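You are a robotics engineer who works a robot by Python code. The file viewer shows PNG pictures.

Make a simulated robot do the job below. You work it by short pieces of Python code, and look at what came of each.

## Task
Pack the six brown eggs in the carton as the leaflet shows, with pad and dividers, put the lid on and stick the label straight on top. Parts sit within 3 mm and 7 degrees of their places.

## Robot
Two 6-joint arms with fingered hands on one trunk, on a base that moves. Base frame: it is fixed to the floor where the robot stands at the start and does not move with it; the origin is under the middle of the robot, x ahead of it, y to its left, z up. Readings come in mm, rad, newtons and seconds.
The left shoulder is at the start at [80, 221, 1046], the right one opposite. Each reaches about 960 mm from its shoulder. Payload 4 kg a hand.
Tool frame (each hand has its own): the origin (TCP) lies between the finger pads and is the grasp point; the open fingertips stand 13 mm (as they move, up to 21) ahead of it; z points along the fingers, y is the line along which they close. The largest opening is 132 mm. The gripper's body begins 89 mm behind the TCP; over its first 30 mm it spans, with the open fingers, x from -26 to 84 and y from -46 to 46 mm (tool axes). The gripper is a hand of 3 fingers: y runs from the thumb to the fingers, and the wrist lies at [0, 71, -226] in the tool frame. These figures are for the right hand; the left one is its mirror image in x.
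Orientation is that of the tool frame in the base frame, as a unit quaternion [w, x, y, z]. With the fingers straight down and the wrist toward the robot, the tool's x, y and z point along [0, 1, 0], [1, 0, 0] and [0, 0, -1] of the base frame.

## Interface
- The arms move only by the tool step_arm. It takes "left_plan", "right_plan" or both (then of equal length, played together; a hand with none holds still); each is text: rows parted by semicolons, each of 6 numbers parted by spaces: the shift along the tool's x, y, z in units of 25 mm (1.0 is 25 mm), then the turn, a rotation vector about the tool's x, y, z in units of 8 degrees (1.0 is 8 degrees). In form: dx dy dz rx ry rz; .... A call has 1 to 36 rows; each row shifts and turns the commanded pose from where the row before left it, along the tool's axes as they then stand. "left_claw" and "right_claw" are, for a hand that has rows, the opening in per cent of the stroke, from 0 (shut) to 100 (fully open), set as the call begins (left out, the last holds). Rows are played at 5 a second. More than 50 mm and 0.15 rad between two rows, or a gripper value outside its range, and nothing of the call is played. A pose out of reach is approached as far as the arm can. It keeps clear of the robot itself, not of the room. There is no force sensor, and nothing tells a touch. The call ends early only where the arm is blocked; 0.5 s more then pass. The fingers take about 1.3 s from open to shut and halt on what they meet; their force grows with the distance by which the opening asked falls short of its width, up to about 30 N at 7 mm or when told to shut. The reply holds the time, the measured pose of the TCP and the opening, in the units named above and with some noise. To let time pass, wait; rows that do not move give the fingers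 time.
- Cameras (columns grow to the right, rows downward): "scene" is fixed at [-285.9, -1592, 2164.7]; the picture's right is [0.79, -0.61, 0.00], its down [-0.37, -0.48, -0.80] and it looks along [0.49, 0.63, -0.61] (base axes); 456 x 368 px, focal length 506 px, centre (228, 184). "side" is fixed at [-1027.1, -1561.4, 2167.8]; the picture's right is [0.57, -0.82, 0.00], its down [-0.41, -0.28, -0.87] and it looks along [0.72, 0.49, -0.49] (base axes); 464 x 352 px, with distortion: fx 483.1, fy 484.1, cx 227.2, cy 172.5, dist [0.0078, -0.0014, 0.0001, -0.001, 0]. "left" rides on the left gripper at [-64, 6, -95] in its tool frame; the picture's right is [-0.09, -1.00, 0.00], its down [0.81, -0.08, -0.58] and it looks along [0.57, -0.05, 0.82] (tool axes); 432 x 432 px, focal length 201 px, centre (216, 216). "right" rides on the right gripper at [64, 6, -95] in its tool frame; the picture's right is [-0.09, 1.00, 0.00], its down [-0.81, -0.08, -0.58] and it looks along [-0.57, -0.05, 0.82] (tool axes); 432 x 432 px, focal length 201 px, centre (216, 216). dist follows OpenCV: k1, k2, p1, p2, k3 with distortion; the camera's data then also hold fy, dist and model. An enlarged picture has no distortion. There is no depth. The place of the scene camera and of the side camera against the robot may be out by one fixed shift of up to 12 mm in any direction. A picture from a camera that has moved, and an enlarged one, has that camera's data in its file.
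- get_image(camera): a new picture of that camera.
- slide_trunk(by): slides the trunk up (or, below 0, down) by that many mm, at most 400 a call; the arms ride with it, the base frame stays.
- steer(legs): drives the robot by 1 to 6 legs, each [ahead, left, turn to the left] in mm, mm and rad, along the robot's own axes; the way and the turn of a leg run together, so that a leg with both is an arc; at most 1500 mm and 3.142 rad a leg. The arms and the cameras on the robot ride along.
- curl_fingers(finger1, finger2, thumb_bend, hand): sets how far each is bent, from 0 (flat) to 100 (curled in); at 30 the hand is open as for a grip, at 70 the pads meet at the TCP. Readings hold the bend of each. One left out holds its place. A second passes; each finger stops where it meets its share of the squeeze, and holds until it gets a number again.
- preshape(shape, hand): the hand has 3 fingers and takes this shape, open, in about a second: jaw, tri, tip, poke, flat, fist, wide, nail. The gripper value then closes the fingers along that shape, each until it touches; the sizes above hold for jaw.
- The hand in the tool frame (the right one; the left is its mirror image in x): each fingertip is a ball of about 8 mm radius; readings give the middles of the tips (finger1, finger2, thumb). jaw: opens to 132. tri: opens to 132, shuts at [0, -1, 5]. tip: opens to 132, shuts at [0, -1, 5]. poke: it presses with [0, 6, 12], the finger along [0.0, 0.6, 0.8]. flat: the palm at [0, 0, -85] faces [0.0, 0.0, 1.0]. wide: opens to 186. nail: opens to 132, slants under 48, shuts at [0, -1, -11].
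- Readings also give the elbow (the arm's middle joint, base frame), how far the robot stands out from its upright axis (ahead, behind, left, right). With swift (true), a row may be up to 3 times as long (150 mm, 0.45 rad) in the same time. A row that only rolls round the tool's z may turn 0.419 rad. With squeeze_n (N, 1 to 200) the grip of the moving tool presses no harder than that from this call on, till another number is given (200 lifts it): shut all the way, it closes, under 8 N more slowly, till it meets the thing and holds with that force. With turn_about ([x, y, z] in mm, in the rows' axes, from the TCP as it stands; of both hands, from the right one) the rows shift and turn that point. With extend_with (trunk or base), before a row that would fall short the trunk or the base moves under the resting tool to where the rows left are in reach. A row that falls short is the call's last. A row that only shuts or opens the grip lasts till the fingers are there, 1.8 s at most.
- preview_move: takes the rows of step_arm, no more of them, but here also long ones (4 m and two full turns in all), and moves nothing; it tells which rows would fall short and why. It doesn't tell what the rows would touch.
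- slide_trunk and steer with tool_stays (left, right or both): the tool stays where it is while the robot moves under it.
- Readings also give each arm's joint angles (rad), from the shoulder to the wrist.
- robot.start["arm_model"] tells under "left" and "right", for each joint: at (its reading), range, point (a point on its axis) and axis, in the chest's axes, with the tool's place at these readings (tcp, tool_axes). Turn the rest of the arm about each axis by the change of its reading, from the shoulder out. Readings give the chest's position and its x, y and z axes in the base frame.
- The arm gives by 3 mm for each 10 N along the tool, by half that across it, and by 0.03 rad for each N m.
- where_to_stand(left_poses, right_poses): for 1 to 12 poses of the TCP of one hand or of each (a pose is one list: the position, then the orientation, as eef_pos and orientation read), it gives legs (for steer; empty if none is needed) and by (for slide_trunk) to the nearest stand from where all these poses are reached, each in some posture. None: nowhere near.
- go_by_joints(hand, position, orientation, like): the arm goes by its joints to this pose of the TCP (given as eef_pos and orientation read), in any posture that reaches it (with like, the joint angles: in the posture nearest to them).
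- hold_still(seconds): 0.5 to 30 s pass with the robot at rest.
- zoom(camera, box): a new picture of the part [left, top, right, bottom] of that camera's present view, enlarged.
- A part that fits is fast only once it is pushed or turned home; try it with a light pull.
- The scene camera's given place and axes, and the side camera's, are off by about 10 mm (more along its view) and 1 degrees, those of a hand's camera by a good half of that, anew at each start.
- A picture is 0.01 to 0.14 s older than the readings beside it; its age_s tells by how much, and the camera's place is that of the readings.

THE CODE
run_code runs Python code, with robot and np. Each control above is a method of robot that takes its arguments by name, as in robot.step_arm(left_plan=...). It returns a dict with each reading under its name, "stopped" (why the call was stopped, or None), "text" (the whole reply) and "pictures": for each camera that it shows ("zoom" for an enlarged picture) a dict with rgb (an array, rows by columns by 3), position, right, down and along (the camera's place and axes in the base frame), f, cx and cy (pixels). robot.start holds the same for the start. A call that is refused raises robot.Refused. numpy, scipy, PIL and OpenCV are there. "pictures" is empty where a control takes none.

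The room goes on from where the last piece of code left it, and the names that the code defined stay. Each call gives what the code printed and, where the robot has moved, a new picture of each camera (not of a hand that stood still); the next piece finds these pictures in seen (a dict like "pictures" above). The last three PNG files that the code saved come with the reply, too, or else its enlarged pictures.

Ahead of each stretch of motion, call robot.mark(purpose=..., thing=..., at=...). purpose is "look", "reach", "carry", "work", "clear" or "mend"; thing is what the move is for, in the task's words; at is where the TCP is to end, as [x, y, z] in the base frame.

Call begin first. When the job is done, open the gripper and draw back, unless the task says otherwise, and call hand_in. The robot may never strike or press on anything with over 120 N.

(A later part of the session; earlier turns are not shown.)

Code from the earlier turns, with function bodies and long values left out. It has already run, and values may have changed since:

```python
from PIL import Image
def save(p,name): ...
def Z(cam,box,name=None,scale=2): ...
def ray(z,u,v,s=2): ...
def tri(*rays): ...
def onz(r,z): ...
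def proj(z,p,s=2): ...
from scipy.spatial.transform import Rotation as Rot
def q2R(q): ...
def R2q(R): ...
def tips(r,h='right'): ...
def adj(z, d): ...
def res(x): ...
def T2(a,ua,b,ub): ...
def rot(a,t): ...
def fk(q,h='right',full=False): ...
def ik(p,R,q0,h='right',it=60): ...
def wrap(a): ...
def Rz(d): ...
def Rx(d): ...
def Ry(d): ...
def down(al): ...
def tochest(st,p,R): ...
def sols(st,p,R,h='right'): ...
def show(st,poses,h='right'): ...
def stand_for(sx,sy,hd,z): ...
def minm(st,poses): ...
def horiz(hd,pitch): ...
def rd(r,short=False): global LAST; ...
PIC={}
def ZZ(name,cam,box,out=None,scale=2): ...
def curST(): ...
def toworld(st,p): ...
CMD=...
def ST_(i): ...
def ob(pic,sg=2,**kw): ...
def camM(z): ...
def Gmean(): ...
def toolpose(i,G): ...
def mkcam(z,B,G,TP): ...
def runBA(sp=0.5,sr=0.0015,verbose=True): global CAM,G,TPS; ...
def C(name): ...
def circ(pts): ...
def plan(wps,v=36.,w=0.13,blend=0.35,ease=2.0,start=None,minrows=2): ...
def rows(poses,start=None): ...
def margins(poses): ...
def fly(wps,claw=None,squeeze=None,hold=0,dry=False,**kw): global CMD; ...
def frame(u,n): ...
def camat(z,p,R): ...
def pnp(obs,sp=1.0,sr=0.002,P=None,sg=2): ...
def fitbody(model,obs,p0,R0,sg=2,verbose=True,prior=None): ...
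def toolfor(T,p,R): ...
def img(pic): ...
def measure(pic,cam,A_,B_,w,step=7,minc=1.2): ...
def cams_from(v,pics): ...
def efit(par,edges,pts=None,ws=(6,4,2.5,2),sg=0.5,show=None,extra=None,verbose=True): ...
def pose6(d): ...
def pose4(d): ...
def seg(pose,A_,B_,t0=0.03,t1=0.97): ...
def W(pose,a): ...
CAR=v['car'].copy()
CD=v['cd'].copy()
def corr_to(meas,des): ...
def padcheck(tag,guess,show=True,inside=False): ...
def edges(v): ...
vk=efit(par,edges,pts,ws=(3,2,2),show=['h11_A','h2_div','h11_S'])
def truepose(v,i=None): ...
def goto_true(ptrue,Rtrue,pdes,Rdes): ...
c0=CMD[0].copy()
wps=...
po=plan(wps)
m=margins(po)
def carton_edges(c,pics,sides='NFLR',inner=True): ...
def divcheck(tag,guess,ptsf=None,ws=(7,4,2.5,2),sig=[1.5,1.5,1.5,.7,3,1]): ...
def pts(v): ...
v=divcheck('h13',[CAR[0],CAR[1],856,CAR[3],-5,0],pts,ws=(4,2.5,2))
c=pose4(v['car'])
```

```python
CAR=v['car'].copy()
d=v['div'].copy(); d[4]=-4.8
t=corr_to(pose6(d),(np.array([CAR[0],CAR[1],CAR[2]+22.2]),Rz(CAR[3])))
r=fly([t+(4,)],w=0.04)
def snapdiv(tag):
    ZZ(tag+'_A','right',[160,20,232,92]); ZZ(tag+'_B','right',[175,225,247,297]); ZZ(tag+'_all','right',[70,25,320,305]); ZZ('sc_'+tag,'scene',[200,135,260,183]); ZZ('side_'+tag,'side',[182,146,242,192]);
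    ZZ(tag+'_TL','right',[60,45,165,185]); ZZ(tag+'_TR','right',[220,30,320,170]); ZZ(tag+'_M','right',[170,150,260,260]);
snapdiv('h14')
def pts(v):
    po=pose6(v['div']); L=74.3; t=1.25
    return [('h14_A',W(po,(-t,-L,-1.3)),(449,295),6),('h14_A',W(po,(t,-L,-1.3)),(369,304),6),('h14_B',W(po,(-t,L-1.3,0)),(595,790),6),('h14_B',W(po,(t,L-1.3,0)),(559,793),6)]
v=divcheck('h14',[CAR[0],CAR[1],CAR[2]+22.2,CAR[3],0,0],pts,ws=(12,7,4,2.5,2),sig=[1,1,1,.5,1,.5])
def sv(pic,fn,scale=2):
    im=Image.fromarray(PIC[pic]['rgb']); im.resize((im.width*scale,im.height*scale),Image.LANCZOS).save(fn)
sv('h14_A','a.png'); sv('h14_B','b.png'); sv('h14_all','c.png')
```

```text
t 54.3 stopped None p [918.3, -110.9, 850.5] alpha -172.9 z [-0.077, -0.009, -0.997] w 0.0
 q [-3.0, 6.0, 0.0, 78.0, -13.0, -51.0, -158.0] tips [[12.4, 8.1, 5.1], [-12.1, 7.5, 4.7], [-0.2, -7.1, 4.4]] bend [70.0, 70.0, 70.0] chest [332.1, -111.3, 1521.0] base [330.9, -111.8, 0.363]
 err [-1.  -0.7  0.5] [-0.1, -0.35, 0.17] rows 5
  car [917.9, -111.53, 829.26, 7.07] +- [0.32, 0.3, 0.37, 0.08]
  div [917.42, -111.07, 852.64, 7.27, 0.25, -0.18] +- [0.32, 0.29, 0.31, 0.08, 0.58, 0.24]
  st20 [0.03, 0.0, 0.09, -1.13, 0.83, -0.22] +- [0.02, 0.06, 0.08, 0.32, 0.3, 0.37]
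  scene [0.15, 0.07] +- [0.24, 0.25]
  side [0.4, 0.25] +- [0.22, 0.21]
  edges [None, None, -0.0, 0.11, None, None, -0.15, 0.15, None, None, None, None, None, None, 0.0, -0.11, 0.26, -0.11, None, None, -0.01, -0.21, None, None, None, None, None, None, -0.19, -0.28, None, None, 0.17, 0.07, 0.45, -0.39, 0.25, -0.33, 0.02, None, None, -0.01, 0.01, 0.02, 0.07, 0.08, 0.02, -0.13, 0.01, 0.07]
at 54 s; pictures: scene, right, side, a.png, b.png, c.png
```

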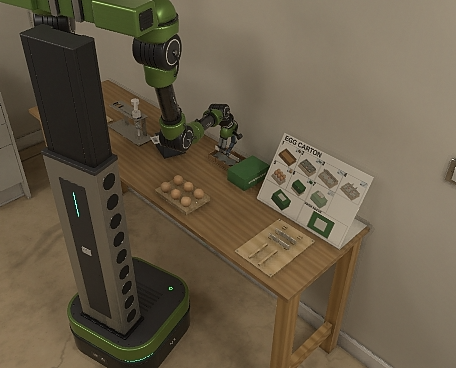

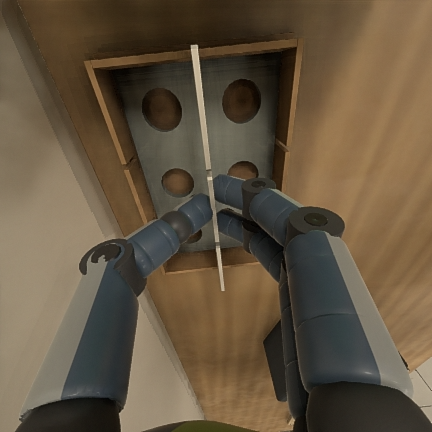

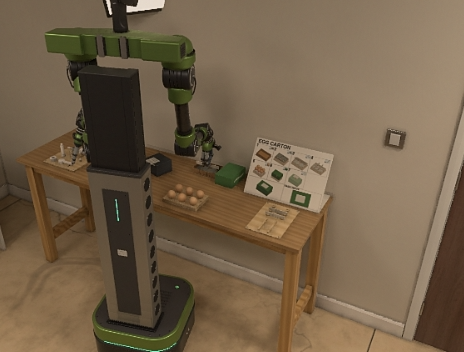

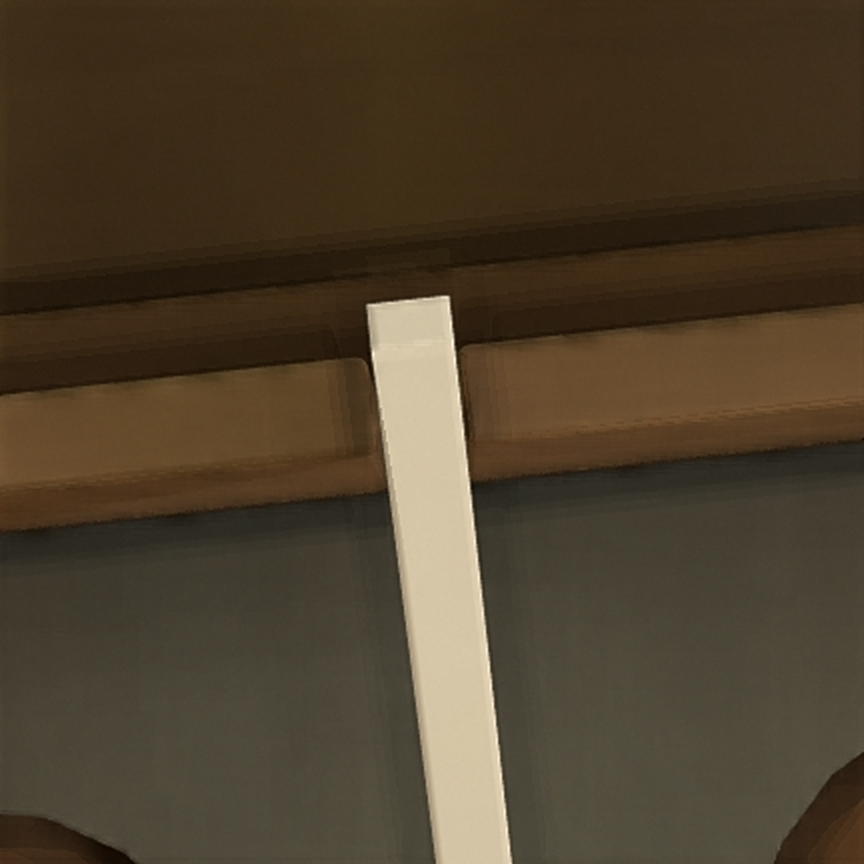

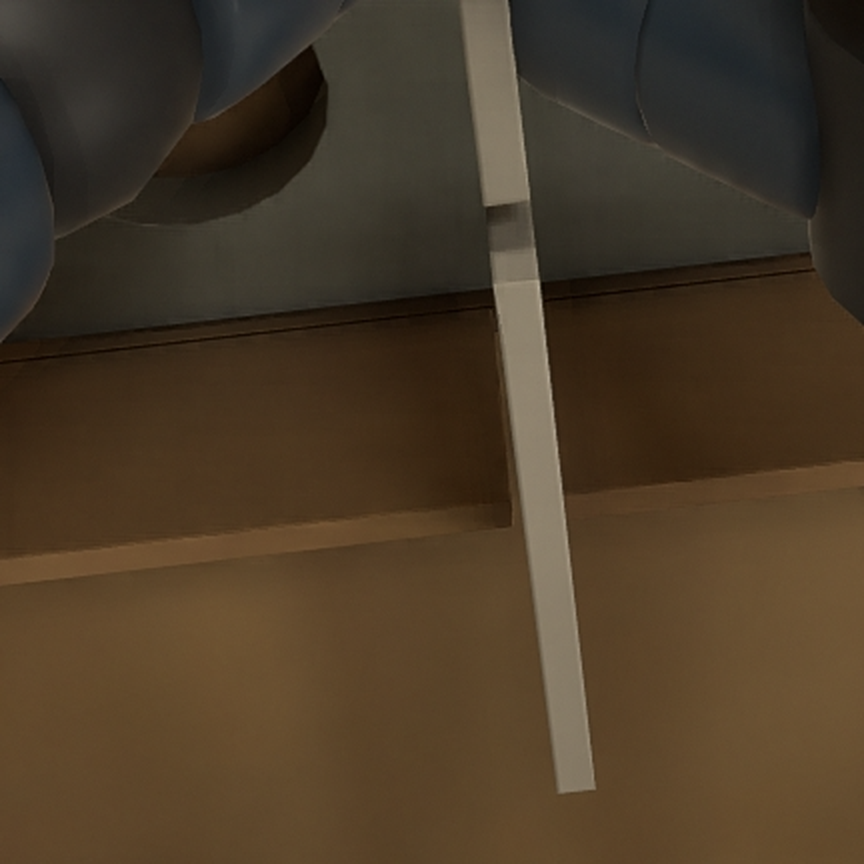

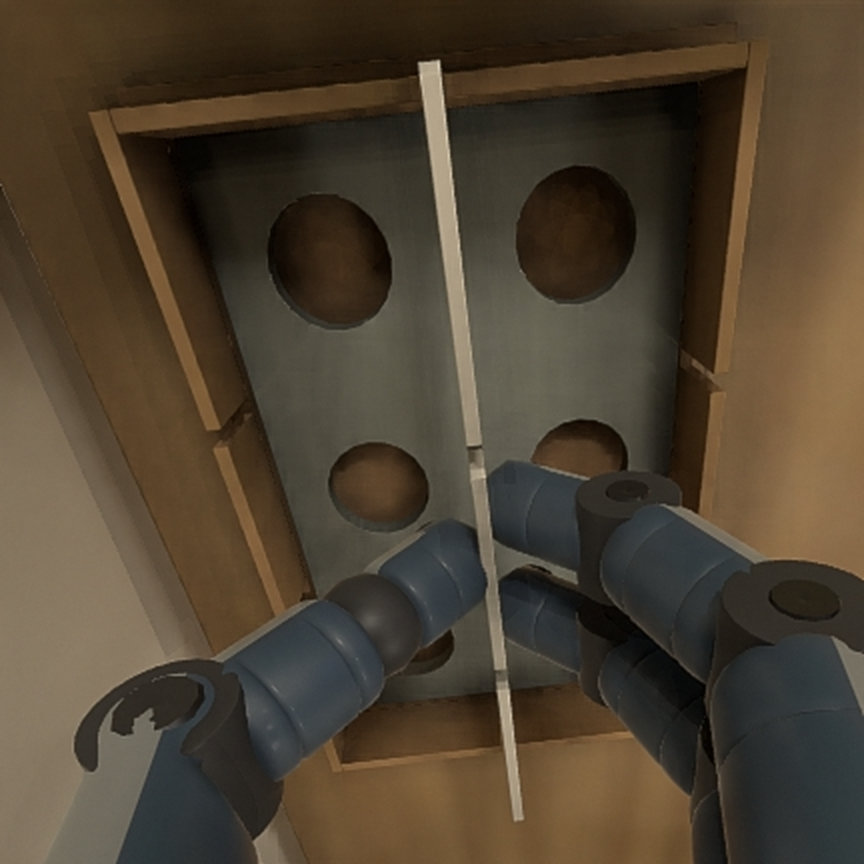

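```python
CAR=v['car'].copy()
d=v['div'].copy(); d[4]=-0.1
t=corr_to(pose6(d),(np.array([CAR[0],CAR[1],d[2]-1.5]),Rz(CAR[3])))
r=fly([t+(1.2,),(t[0]-[0,0,7.5],t[1],2.5)],ease=1)
snapdiv('h15')
def pts(v):
    po=pose6(v['div']); L=74.3; t=1.25
    return [('h15_A',W(po,(-t,-L,-1.3)),(449,295),6),('h15_A',W(po,(t,-L,-1.3)),(369,304),6),('h15_B',W(po,(-t,L-1.3,0)),(595,790),6),('h15_B',W(po,(t,L-1.3,0)),(559,793),6)]
v=divcheck('h15',[CAR[0],CAR[1],d[2]-9,CAR[3],0,0],pts,ws=(12,7,4,2.5,2),sig=[1,1,1,.5,1,.5])
sv('h15_A','a.png'); sv('h15_B','b.png'); sv('side_h15','c.png')
```

```text
t 55.8 stopped None p [920.5, -111.7, 841.7] alpha -172.8 z [-0.088, -0.003, -0.996] w 0.0
 q [-3.0, 7.0, 0.0, 76.0, -12.0, -50.0, -158.0] tips [[12.4, 8.1, 5.1], [-12.1, 7.5, 4.7], [-0.2, -7.1, 4.4]] bend [70.0, 70.0, 70.0] chest [331.9, -111.4, 1521.0] base [330.9, -111.8, 0.363]
 err [ 0.7 -1.   0.7] [0.11, 0.12, 0.36] rows 6
  car [917.89, -111.55, 829.29, 7.05] +- [0.3, 0.3, 0.34, 0.08]
  div [918.12, -111.77, 843.7, 7.25, 0.47, 0.16] +- [0.3, 0.29, 0.31, 0.08, 0.61, 0.24]
  st21 [-0.05, -0.07, 0.16, -2.65, 0.86, -0.06] +- [0.02, 0.05, 0.08, 0.3, 0.3, 0.34]
  scene [0.36, -0.02] +- [0.27, 0.23]
  side [0.34, 0.36] +- [0.25, 0.2]
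  edges [None, None, -0.02, 0.09, None, None, None, None, None, None, None, None, None, None, 0.05, -0.24, 0.23, -0.14, None, None, -0.01, -0.19, None, None, None, None, None, None, -0.08, -0.27, None, None, 0.2, 0.07, 0.09, -0.35, 0.28, -0.38, 0.01, None, None, 0.02, 0.0, 0.08, -0.02, -0.01, 0.01, -0.02, 0.19, 0.06]
at 56 s; pictures: scene, right, side, a.png, b.png, c.png
```

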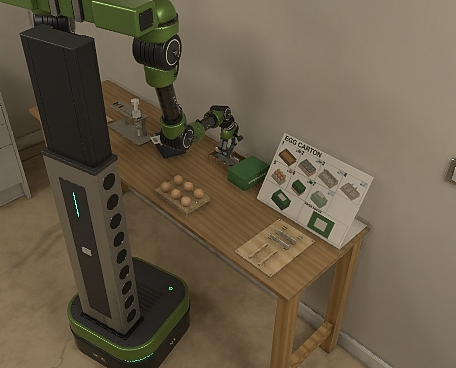

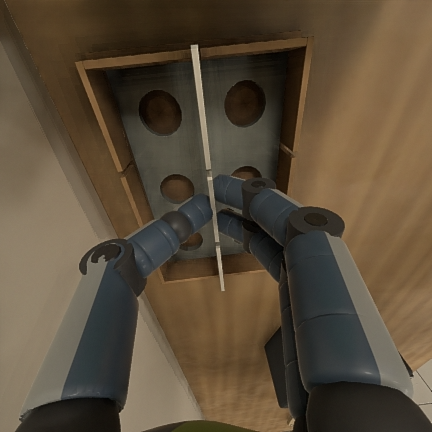

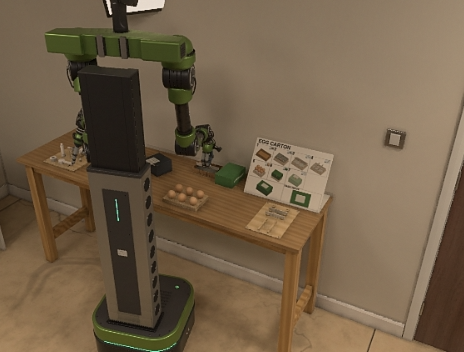

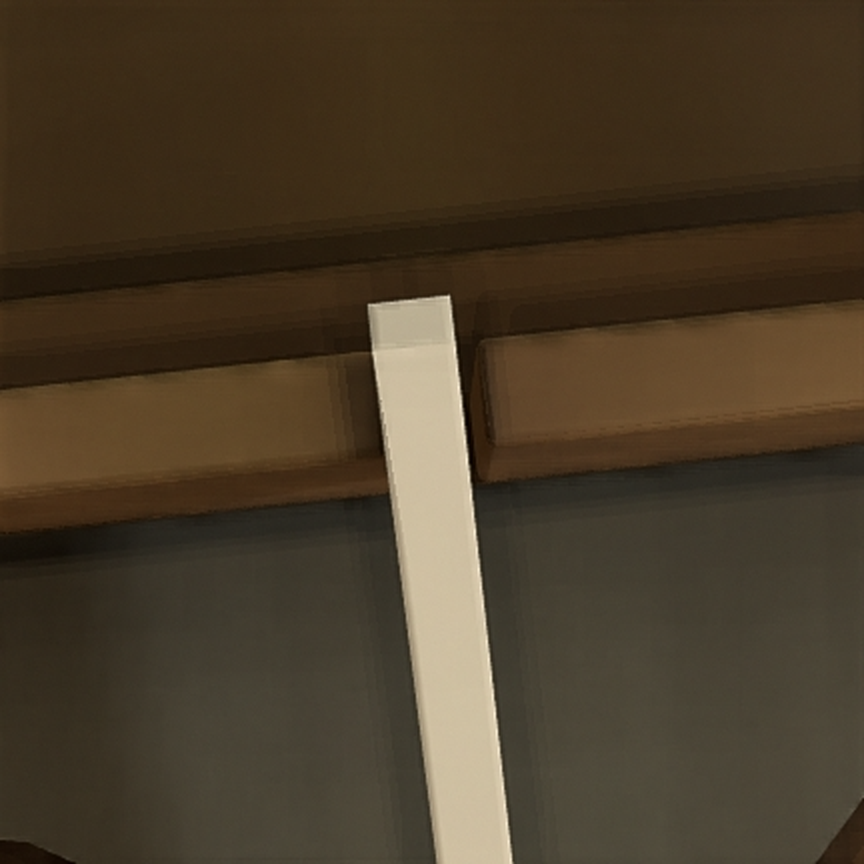

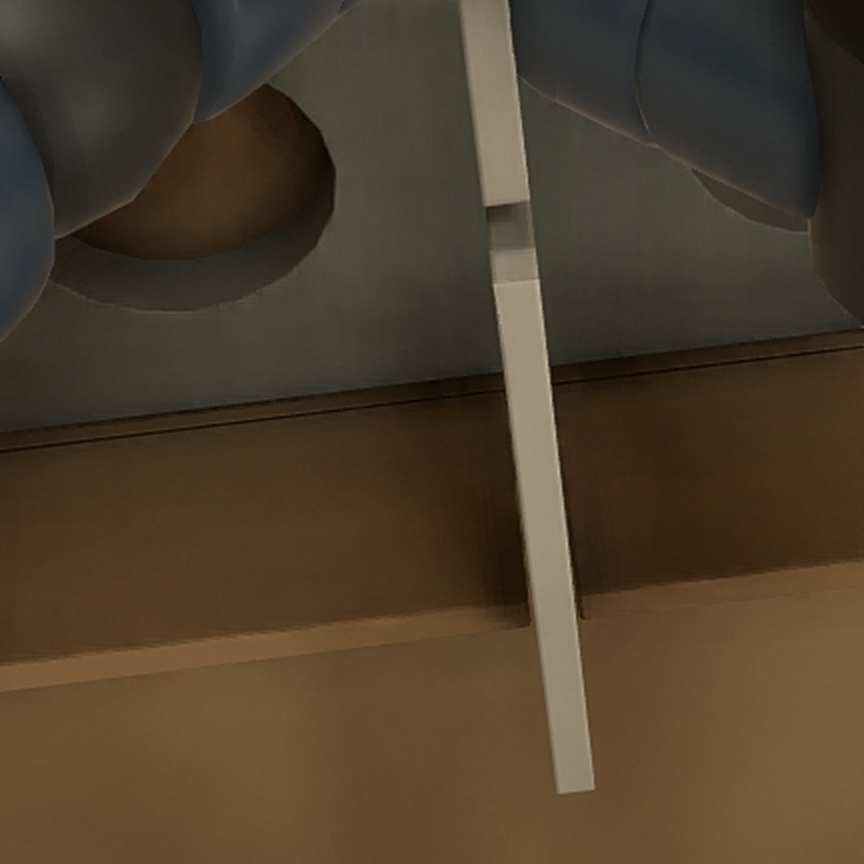

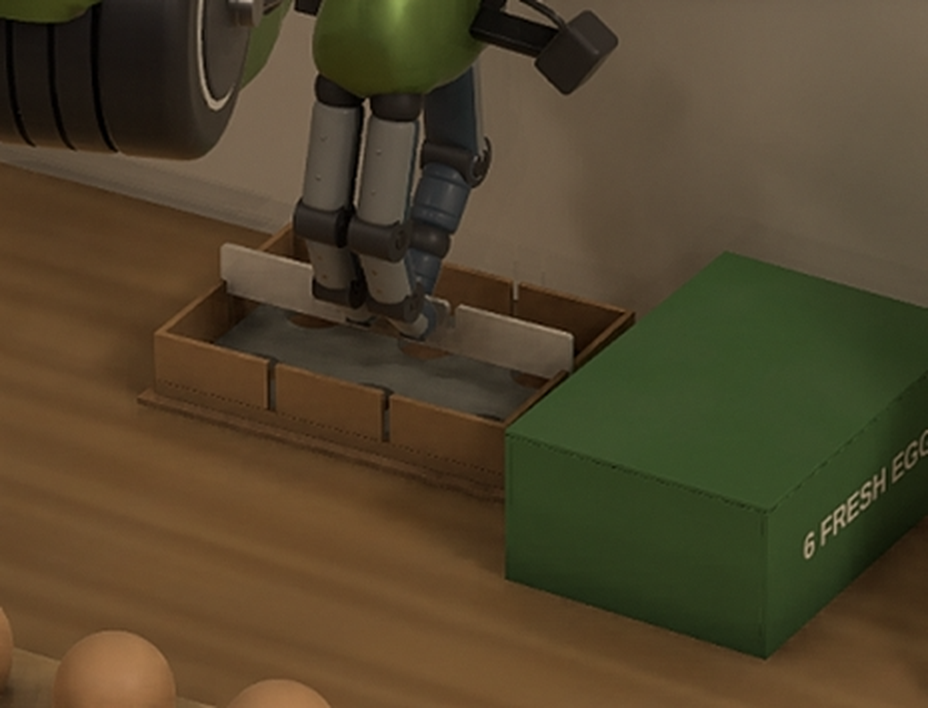

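```python
r=fly([(CMD[0]+[-0.2,0.2,-16.2],CMD[1],4)],ease=1.5)
snapdiv('h16')
def pts(v):
    po=pose6(v['div']); L=74.3; t=1.25
    return [('h16_A',W(po,(-t,-L,-1.3)),(449,295),20),('h16_A',W(po,(t,-L,-1.3)),(369,304),20),('h16_B',W(po,(-t,L-1.3,0)),(595,790),20),('h16_B',W(po,(t,L-1.3,0)),(559,793),20)]
sv('h16_A','a.png'); sv('h16_B','b.png'); sv('side_h16','c.png')
```

```text
t 57.1 stopped None p [918.6, -112.2, 827.2] alpha -172.8 z [-0.088, -0.003, -0.996] w 0.0
 q [-3.0, 8.0, 0.0, 73.0, -13.0, -47.0, -157.0] tips [[12.4, 8.1, 5.1], [-12.1, 7.5, 4.7], [-0.2, -7.1, 4.4]] bend [70.0, 70.0, 70.0] chest [331.5, -111.4, 1521.1] base [330.9, -111.8, 0.363]
 err [-1.  -1.7  2.4] [0.11, 0.12, 0.36] rows 6
at 57 s; pictures: scene, right, side, a.png, b.png, c.png
```

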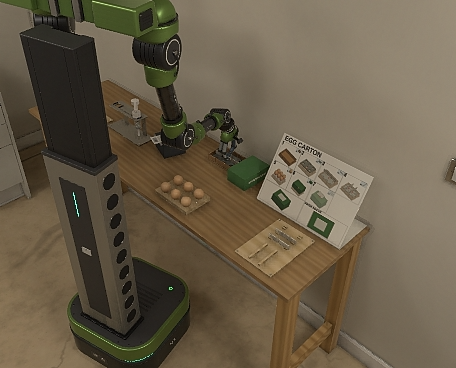

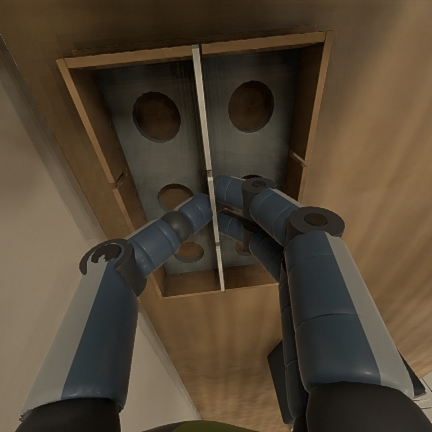

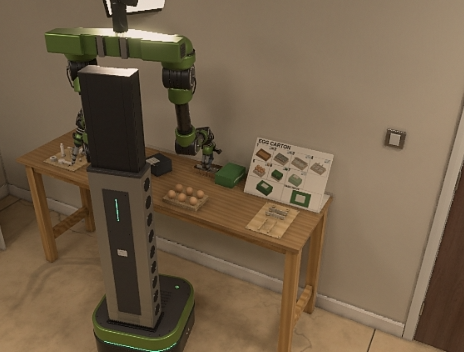

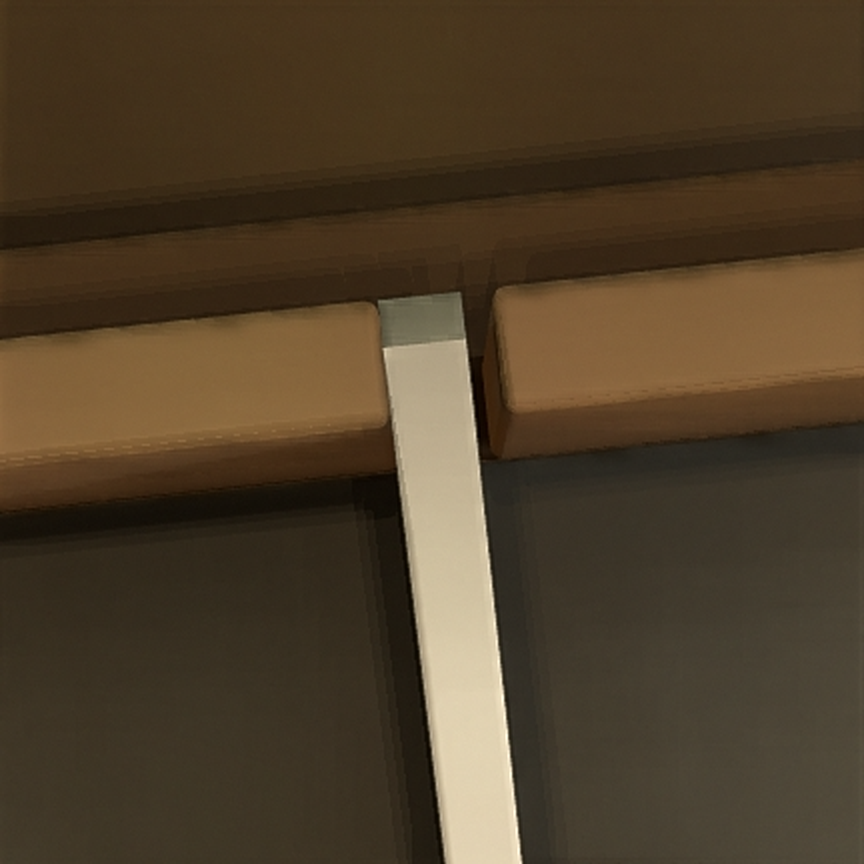

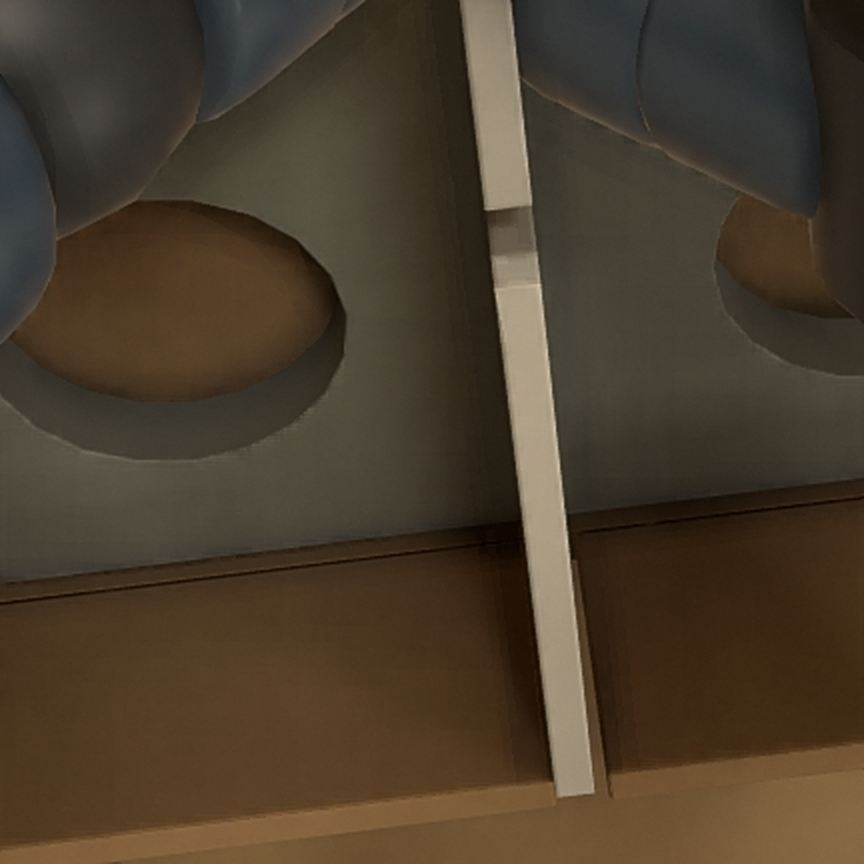

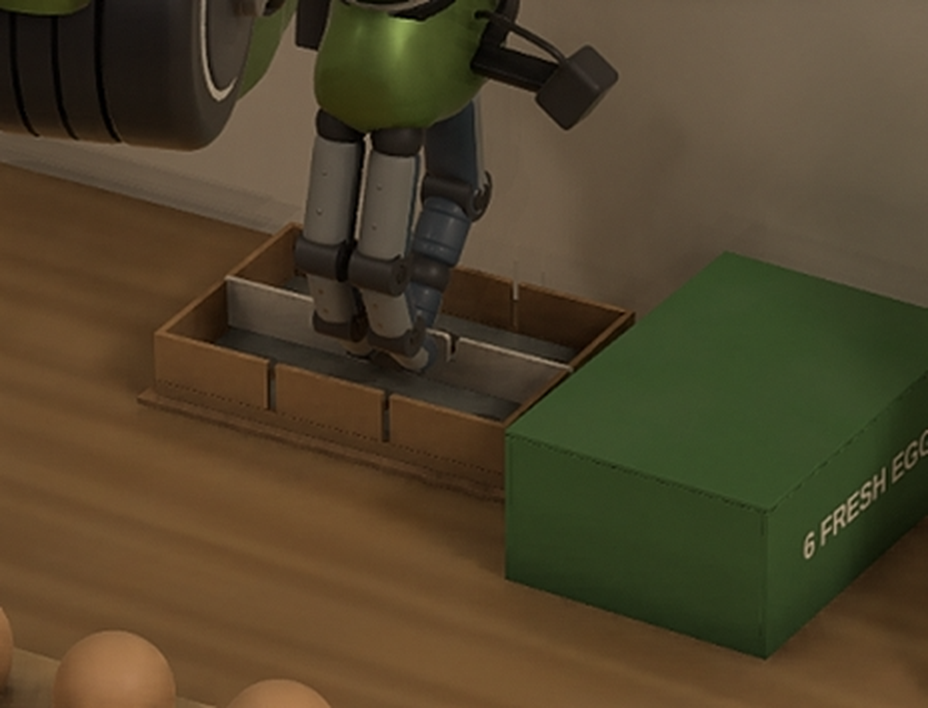

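```python
def fly(wps,claw=None,squeeze=None,hold=0,first=0,minm=2,**kw):
    global CMD
    po=[tuple(CMD)]*first+(plan(wps,**kw) if wps else [])
    po+= [po[-1] if po else tuple(CMD)]*hold
    rs=rows(po); m=margins(po)
    assert m[0][0]>=minm,m
    for i in range(0,len(rs),36):
        a=dict(right_plan='; '.join(rs[i:i+36]))
        if claw is not None and i==0: a['right_claw']=float(claw)
        if squeeze is not None and i==0: a['squeeze_n']=float(squeeze)
        r=robot.step_arm(**a)
        CMD=list(po[min(i+36,len(po))-1]); rd(r)
        e=np.array(r['right_eef_pos'])-CMD[0]; er=np.degrees(Rot.from_matrix(q2R(r['right_orientation'])@CMD[1].T).as_rotvec())
        print(' err',e,er.round(2).tolist(),'rows',len(rs),'margin',m[0])
        if r['stopped'] or np.linalg.norm(e)>8: print(r['text'][:300]); break
    return r
# holder block height from the earlier view
c2=cams_from(vk,['h11_S','h2_div'])
print('holder corner',tri(ray(c2['h11_S'],260,142),ray(c2['h2_div'],512,178)),tri(ray(c2['h11_S'],301,128),ray(c2['h2_div'],512,160)))
def shortgrip(s):
    R=down(s[3])@Rx(-5)@Ry(-3); po=pose4(s)
    return W(po,(0,-24.2,-4.6))-R@np.array([0,0.2,4.6]),R
pg,Rg=shortgrip(vk['s1']); print(pg)
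c0=CMD[0].copy()
wps=[(np.array([890,-140,885]),down(170)),(np.array([790,-330,893]),down(110)),(np.array([745,-560,875]),down(40)@Rx(-5)),(pg+[0,4,38],Rg),(pg+[0,0,24],Rg,15)]
robot.mark(purpose="clear",thing="long divider",at=(c0+[0,0,35]).tolist())
r=fly([(c0+[0,0,35],CMD[1],18)],claw=15,first=1,ease=1.5)
ZZ('h17_all','right',[70,25,330,305],'a.png'); ZZ('sc_h17','scene',[200,135,260,183],'b.png')
robot.mark(purpose="reach",thing="short divider",at=pg.tolist())
r=fly(wps)
```

```text
holder corner (array([ 728.2, -614.4,  810.1]), np.float64(0.32830284426886225)) (array([ 729.5, -613.5,  803.5]), np.float64(0.8536032202906605))
[ 735.2 -683.4  826.8]
t 59.4 stopped None p [919.3, -111.7, 860.4] alpha -172.8 z [-0.088, -0.003, -0.996] w 20.4
 q [-3.0, 6.0, 0.0, 80.0, -12.0, -53.0, -159.0] tips [[12.5, 18.6, 4.8], [-11.6, 17.9, 4.8], [-0.1, -18.9, 4.4]] bend [64.0, 64.0, 64.0] chest [331.8, -111.4, 1521.0] base [330.9, -111.8, 0.363]
 err [-0.3 -1.2  0.6] [0.11, 0.12, 0.36] rows 5 margin (14, 5)
t 66.1 stopped None p [733.5, -682.0, 849.8] alpha 6.8 z [0.093, -0.043, -0.995] w 20.2
 q [72.0, 17.0, 0.0, 64.0, -31.0, -98.0, -57.0] tips [[12.5, 18.6, 4.8], [-11.6, 17.9, 4.8], [-0.1, -18.9, 4.4]] bend [64.0, 64.0, 64.0] chest [332.8, -112.0, 1520.1] base [330.9, -111.8, 0.363]
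 err [-1.7  1.4 -1. ] [-0.06, -0.02, 0.28] rows 28 margin (15, 4)
at 66 s; pictures: scene, right, side, a.png, b.png
```

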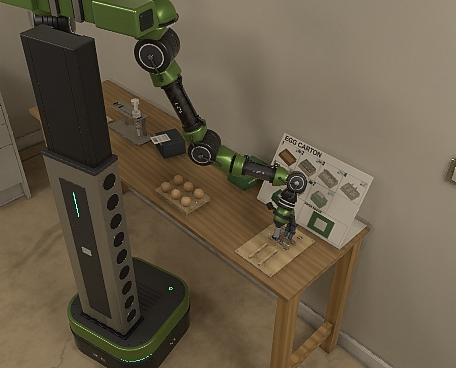

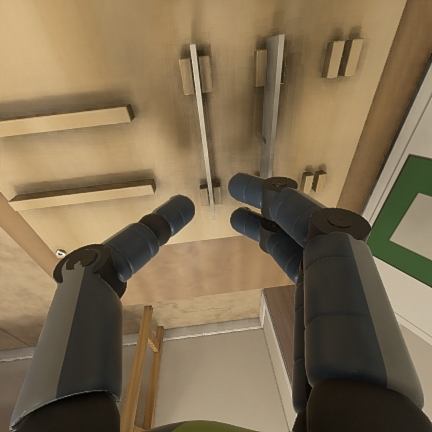

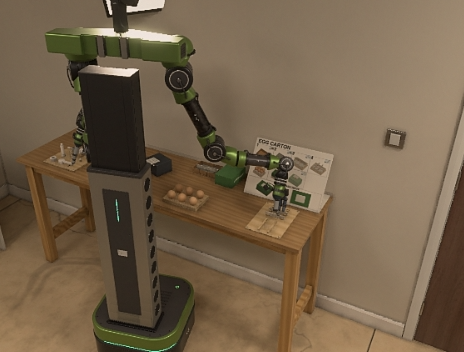

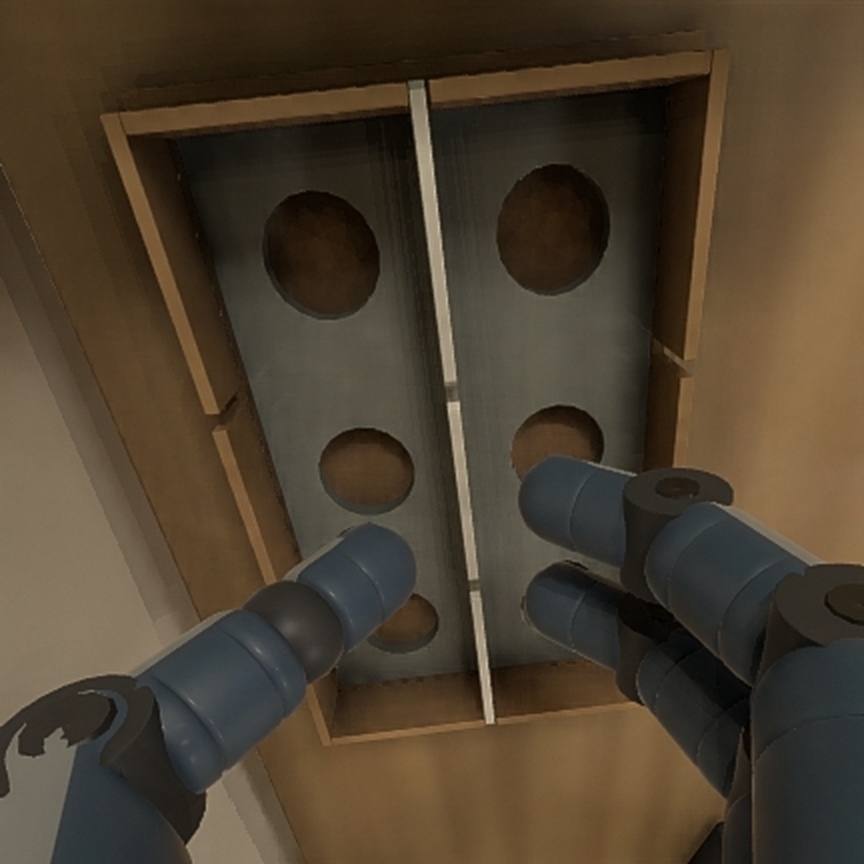

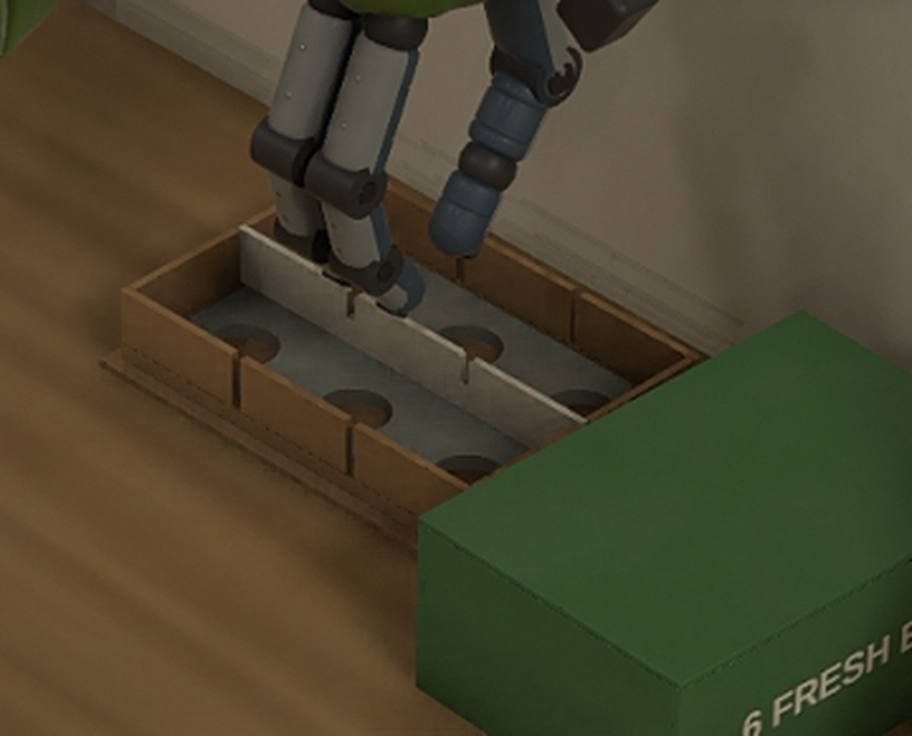

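```python
def kitcheck(tag,names,ws=(14,8,4,2.5,2)):
    A_,B_=tag+'_A',tag+'_B'
    ZZ(A_,'right',[165,20,305,160]); ZZ(B_,'right',[150,140,260,250]); i=PIC[A_]['state']
    def edges(v):
        E=[]; t=1.25; L=50.05
        for n in names:
            po=pose4(vk[n]); rng=(0.02,0.98) if n==names[0] else (0.5,0.98)
            for k in (A_,B_):
                E.append((k,)+seg(po,(-t,-L,0),(-t,L,0),*rng)); E.append((k,)+seg(po,(t,-L,0),(t,L,0),*rng))
        return E
    return A_,B_,i,edges
A_,B_,i,edges=kitcheck('h18',['s1','s2'])
sv(A_,'a.png'); sv(B_,'b.png')
for n in ('s1','s2'):
    print(n,proj(C(A_),W(pose4(vk[n]),(0,50.05,0))),proj(C(B_),W(pose4(vk[n]),(0,-50.05,0))))
```

```text
s1 [185.4 190.5] [511.6 648.2]
s2 [732.  128.9] [923.7 598.2]
at 66 s; pictures: a.png, b.png
```

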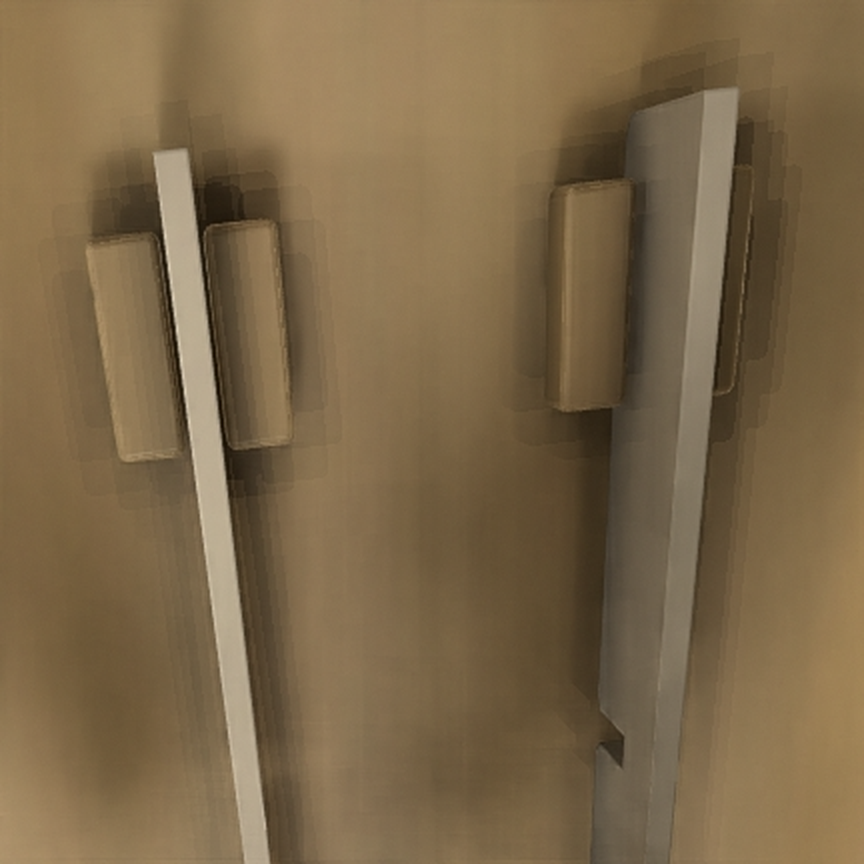

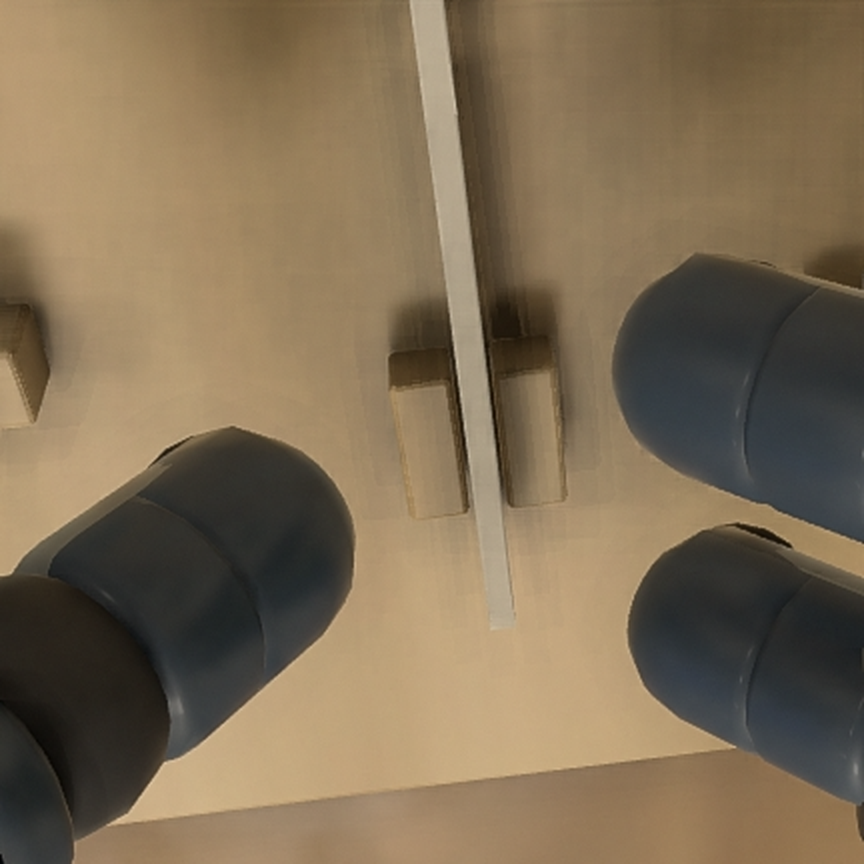

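```python
s1=pose4(vk['s1']); s2=pose4(vk['s2'])
pt,Rt=pnp([(A_,W(s1,(0,50.05,0)),(170.5,150.5)),(A_,W(s2,(0,50.05,0)),(721,89)),(B_,W(s1,(0,-50.05,0)),(502.5,628))],sp=2,sr=0.002,sg=1.5)
print(toolpose(i,G)[0]-CMD[0], PIC[A_]['position']-q2R(LAST['right_orientation'])@G[0]-CMD[0])
c=C(A_); 
for z_ in (812,813,814,815): print(z_,s1[1].T@(onz(ray(c,87,241),z_)-s1[0]),s1[1].T@(onz(ray(c,291,443),z_)-s1[0]),s1[1].T@(onz(ray(C(B_),567,500),z_)-s1[0]),s1[1].T@(onz(ray(C(B_),388,388),z_)-s1[0]))
```

```text
pnp res [-1.  1.  1. -0. -1. -1.] true-cmd [ 0.7 -0.1 -0.1] [0.05, -0.03, 0.2]
[-0.2  2.1 -0.7] [ 1.4  2.6 -0.2]
812 [ -7.7  45.7 -14.9] [  7.7  29.8 -14.9] [  8.1 -46.6 -14.9] [ -8.  -31.3 -14.9]
813 [ -7.7  45.7 -13.9] [  7.7  30.  -13.9] [  8.  -45.9 -13.9] [ -7.9 -30.7 -13.9]
814 [ -7.6  45.7 -12.9] [  7.6  30.1 -12.9] [  8.  -45.2 -12.9] [ -7.9 -30.2 -12.9]
815 [ -7.6  45.7 -11.9] [  7.5  30.2 -11.9] [  7.9 -44.6 -11.9] [ -7.8 -29.6 -11.9]
at 66 s; pictures: none, as the robot has not moved
```

```python
t=goto_true(pt,Rt,pg,Rg)
r=fly([t+(10,)])
r=fly([],claw=0,squeeze=12,hold=1)
ZZ('h19_A','right',[130,5,270,145]); ZZ('h19_B','right',[140,140,280,280],'a.png')
def shortplace(sy,h):
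    c=pose4(CAR); R=down(CAR[3]+90)@Rx(-5)@Ry(-3); po=(W(c,(0,sy,h)),Rz(CAR[3]+90))
    return W(po,(0,-24.2,-4.6))-R@np.array([0,0.2,4.6]),R
def carryshort(sy):
    c0=CMD[0].copy(); ph,Rh=shortplace(sy,25)
    wps=[(c0+[0,0,14],CMD[1],10),(c0+[0,5,36],Rz(4)@CMD[1],20),(np.array([770,-540,882]),down(45)@Rx(-3)),(np.array([810,-330,893]),down(88)),(np.array([900,-170,893]),Rh),(ph+[-3,-6,22],Rh),(ph,Rh,12)]
    robot.mark(purpose="carry",thing="short divider",at=(ph-[0,0,25]).tolist())
    return fly(wps)
r=carryshort(24.2)
```

```text
t 67.4 stopped None p [734.0, -684.4, 827.7] alpha 6.1 z [0.09, -0.041, -0.995] w 20.2
 q [73.0, 19.0, 0.0, 57.0, -30.0, -94.0, -54.0] tips [[12.5, 18.6, 4.8], [-11.6, 17.9, 4.8], [-0.1, -18.9, 4.4]] bend [64.0, 64.0, 64.0] chest [332.9, -112.1, 1520.1] base [330.9, -111.8, 0.363]
 err [-0.5 -1.1  0.8] [0.17, 0.1, -0.17] rows 5 margin (18, 4)
t 68.8 stopped None p [734.4, -684.4, 827.5] alpha 6.1 z [0.09, -0.041, -0.995] w 1.7
 q [73.0, 19.0, 0.0, 57.0, -30.0, -94.0, -54.0] tips [[11.8, 6.0, 5.3], [-11.6, 7.5, 4.9], [0.9, -7.2, 2.8]] bend [70.0, 70.0, 72.0] chest [333.1, -112.2, 1520.1] base [330.9, -111.8, 0.363]
 err [-0.1 -1.1  0.6] [0.17, 0.1, -0.17] rows 1 margin (21, 4)
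t 74.9 stopped None p [937.5, -87.6, 853.7] alpha 97.1 z [0.041, 0.087, -0.995] w 0.2
 q [-9.0, 21.0, 0.0, 58.0, -33.0, -92.0, -63.0] tips [[11.8, 6.0, 5.3], [-11.6, 7.5, 4.9], [0.3, -8.3, 2.9]] bend [71.0, 71.0, 71.0] chest [335.0, -111.2, 1521.1] base [330.9, -111.8, 0.363]
 err [-1.3 -2.4 -0.5] [-0.36, 0.02, 0.06] rows 25 margin (16, 4)
at 75 s; pictures: scene, right, side, a.png
```

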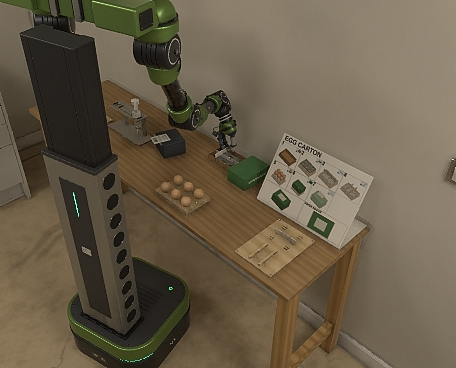

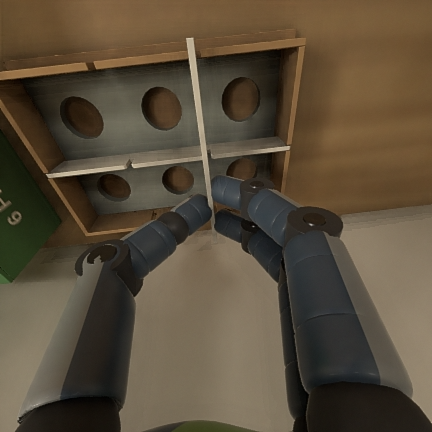

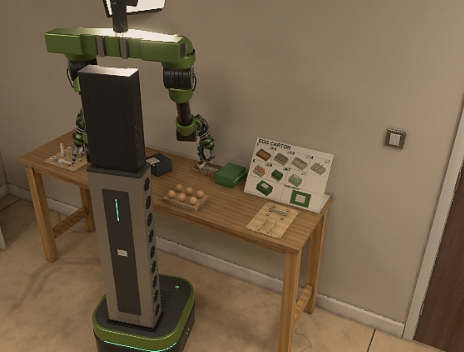

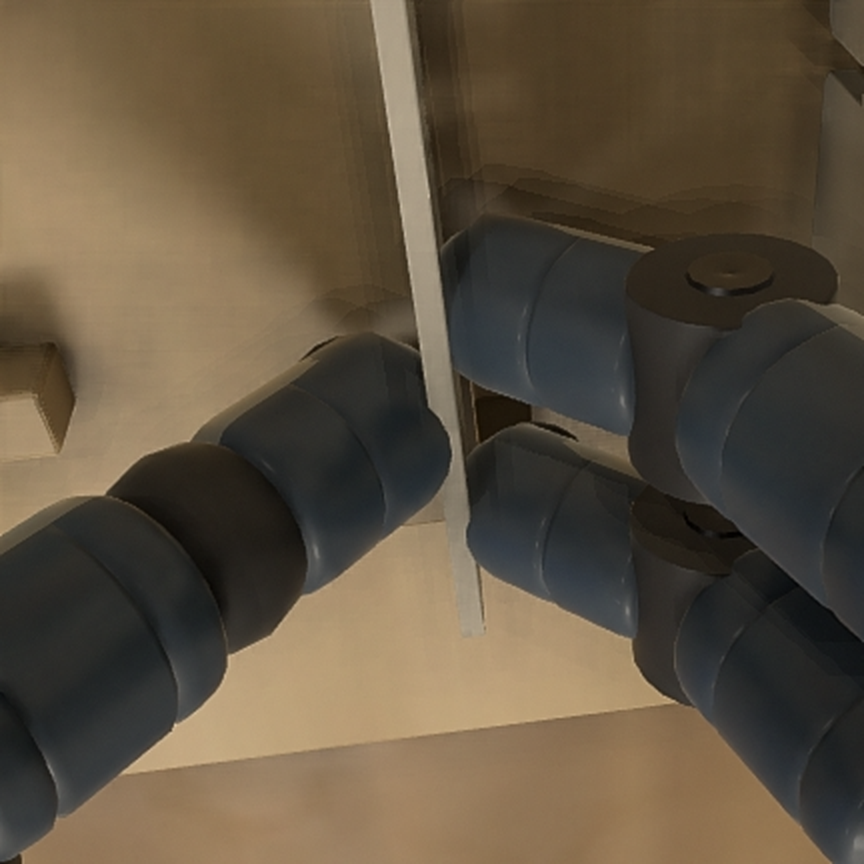

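```python
def snapshort(tag):
    ZZ(tag+'_A','right',[156,15,228,87]); ZZ(tag+'_B','right',[165,135,275,245]); ZZ(tag+'_all','right',[0,15,320,255]); ZZ('sc_'+tag,'scene',[200,135,260,183]); ZZ('side_'+tag,'side',[182,146,242,192]);
    ZZ(tag+'_TL','right',[0,45,160,245]); ZZ(tag+'_TR','right',[220,25,330,175])
snapshort('h20'); sv('h20_A','a.png'); sv('h20_B','b.png'); sv('sc_h20','c.png')
```

```text
at 75 s; pictures: a.png, b.png, c.png
```

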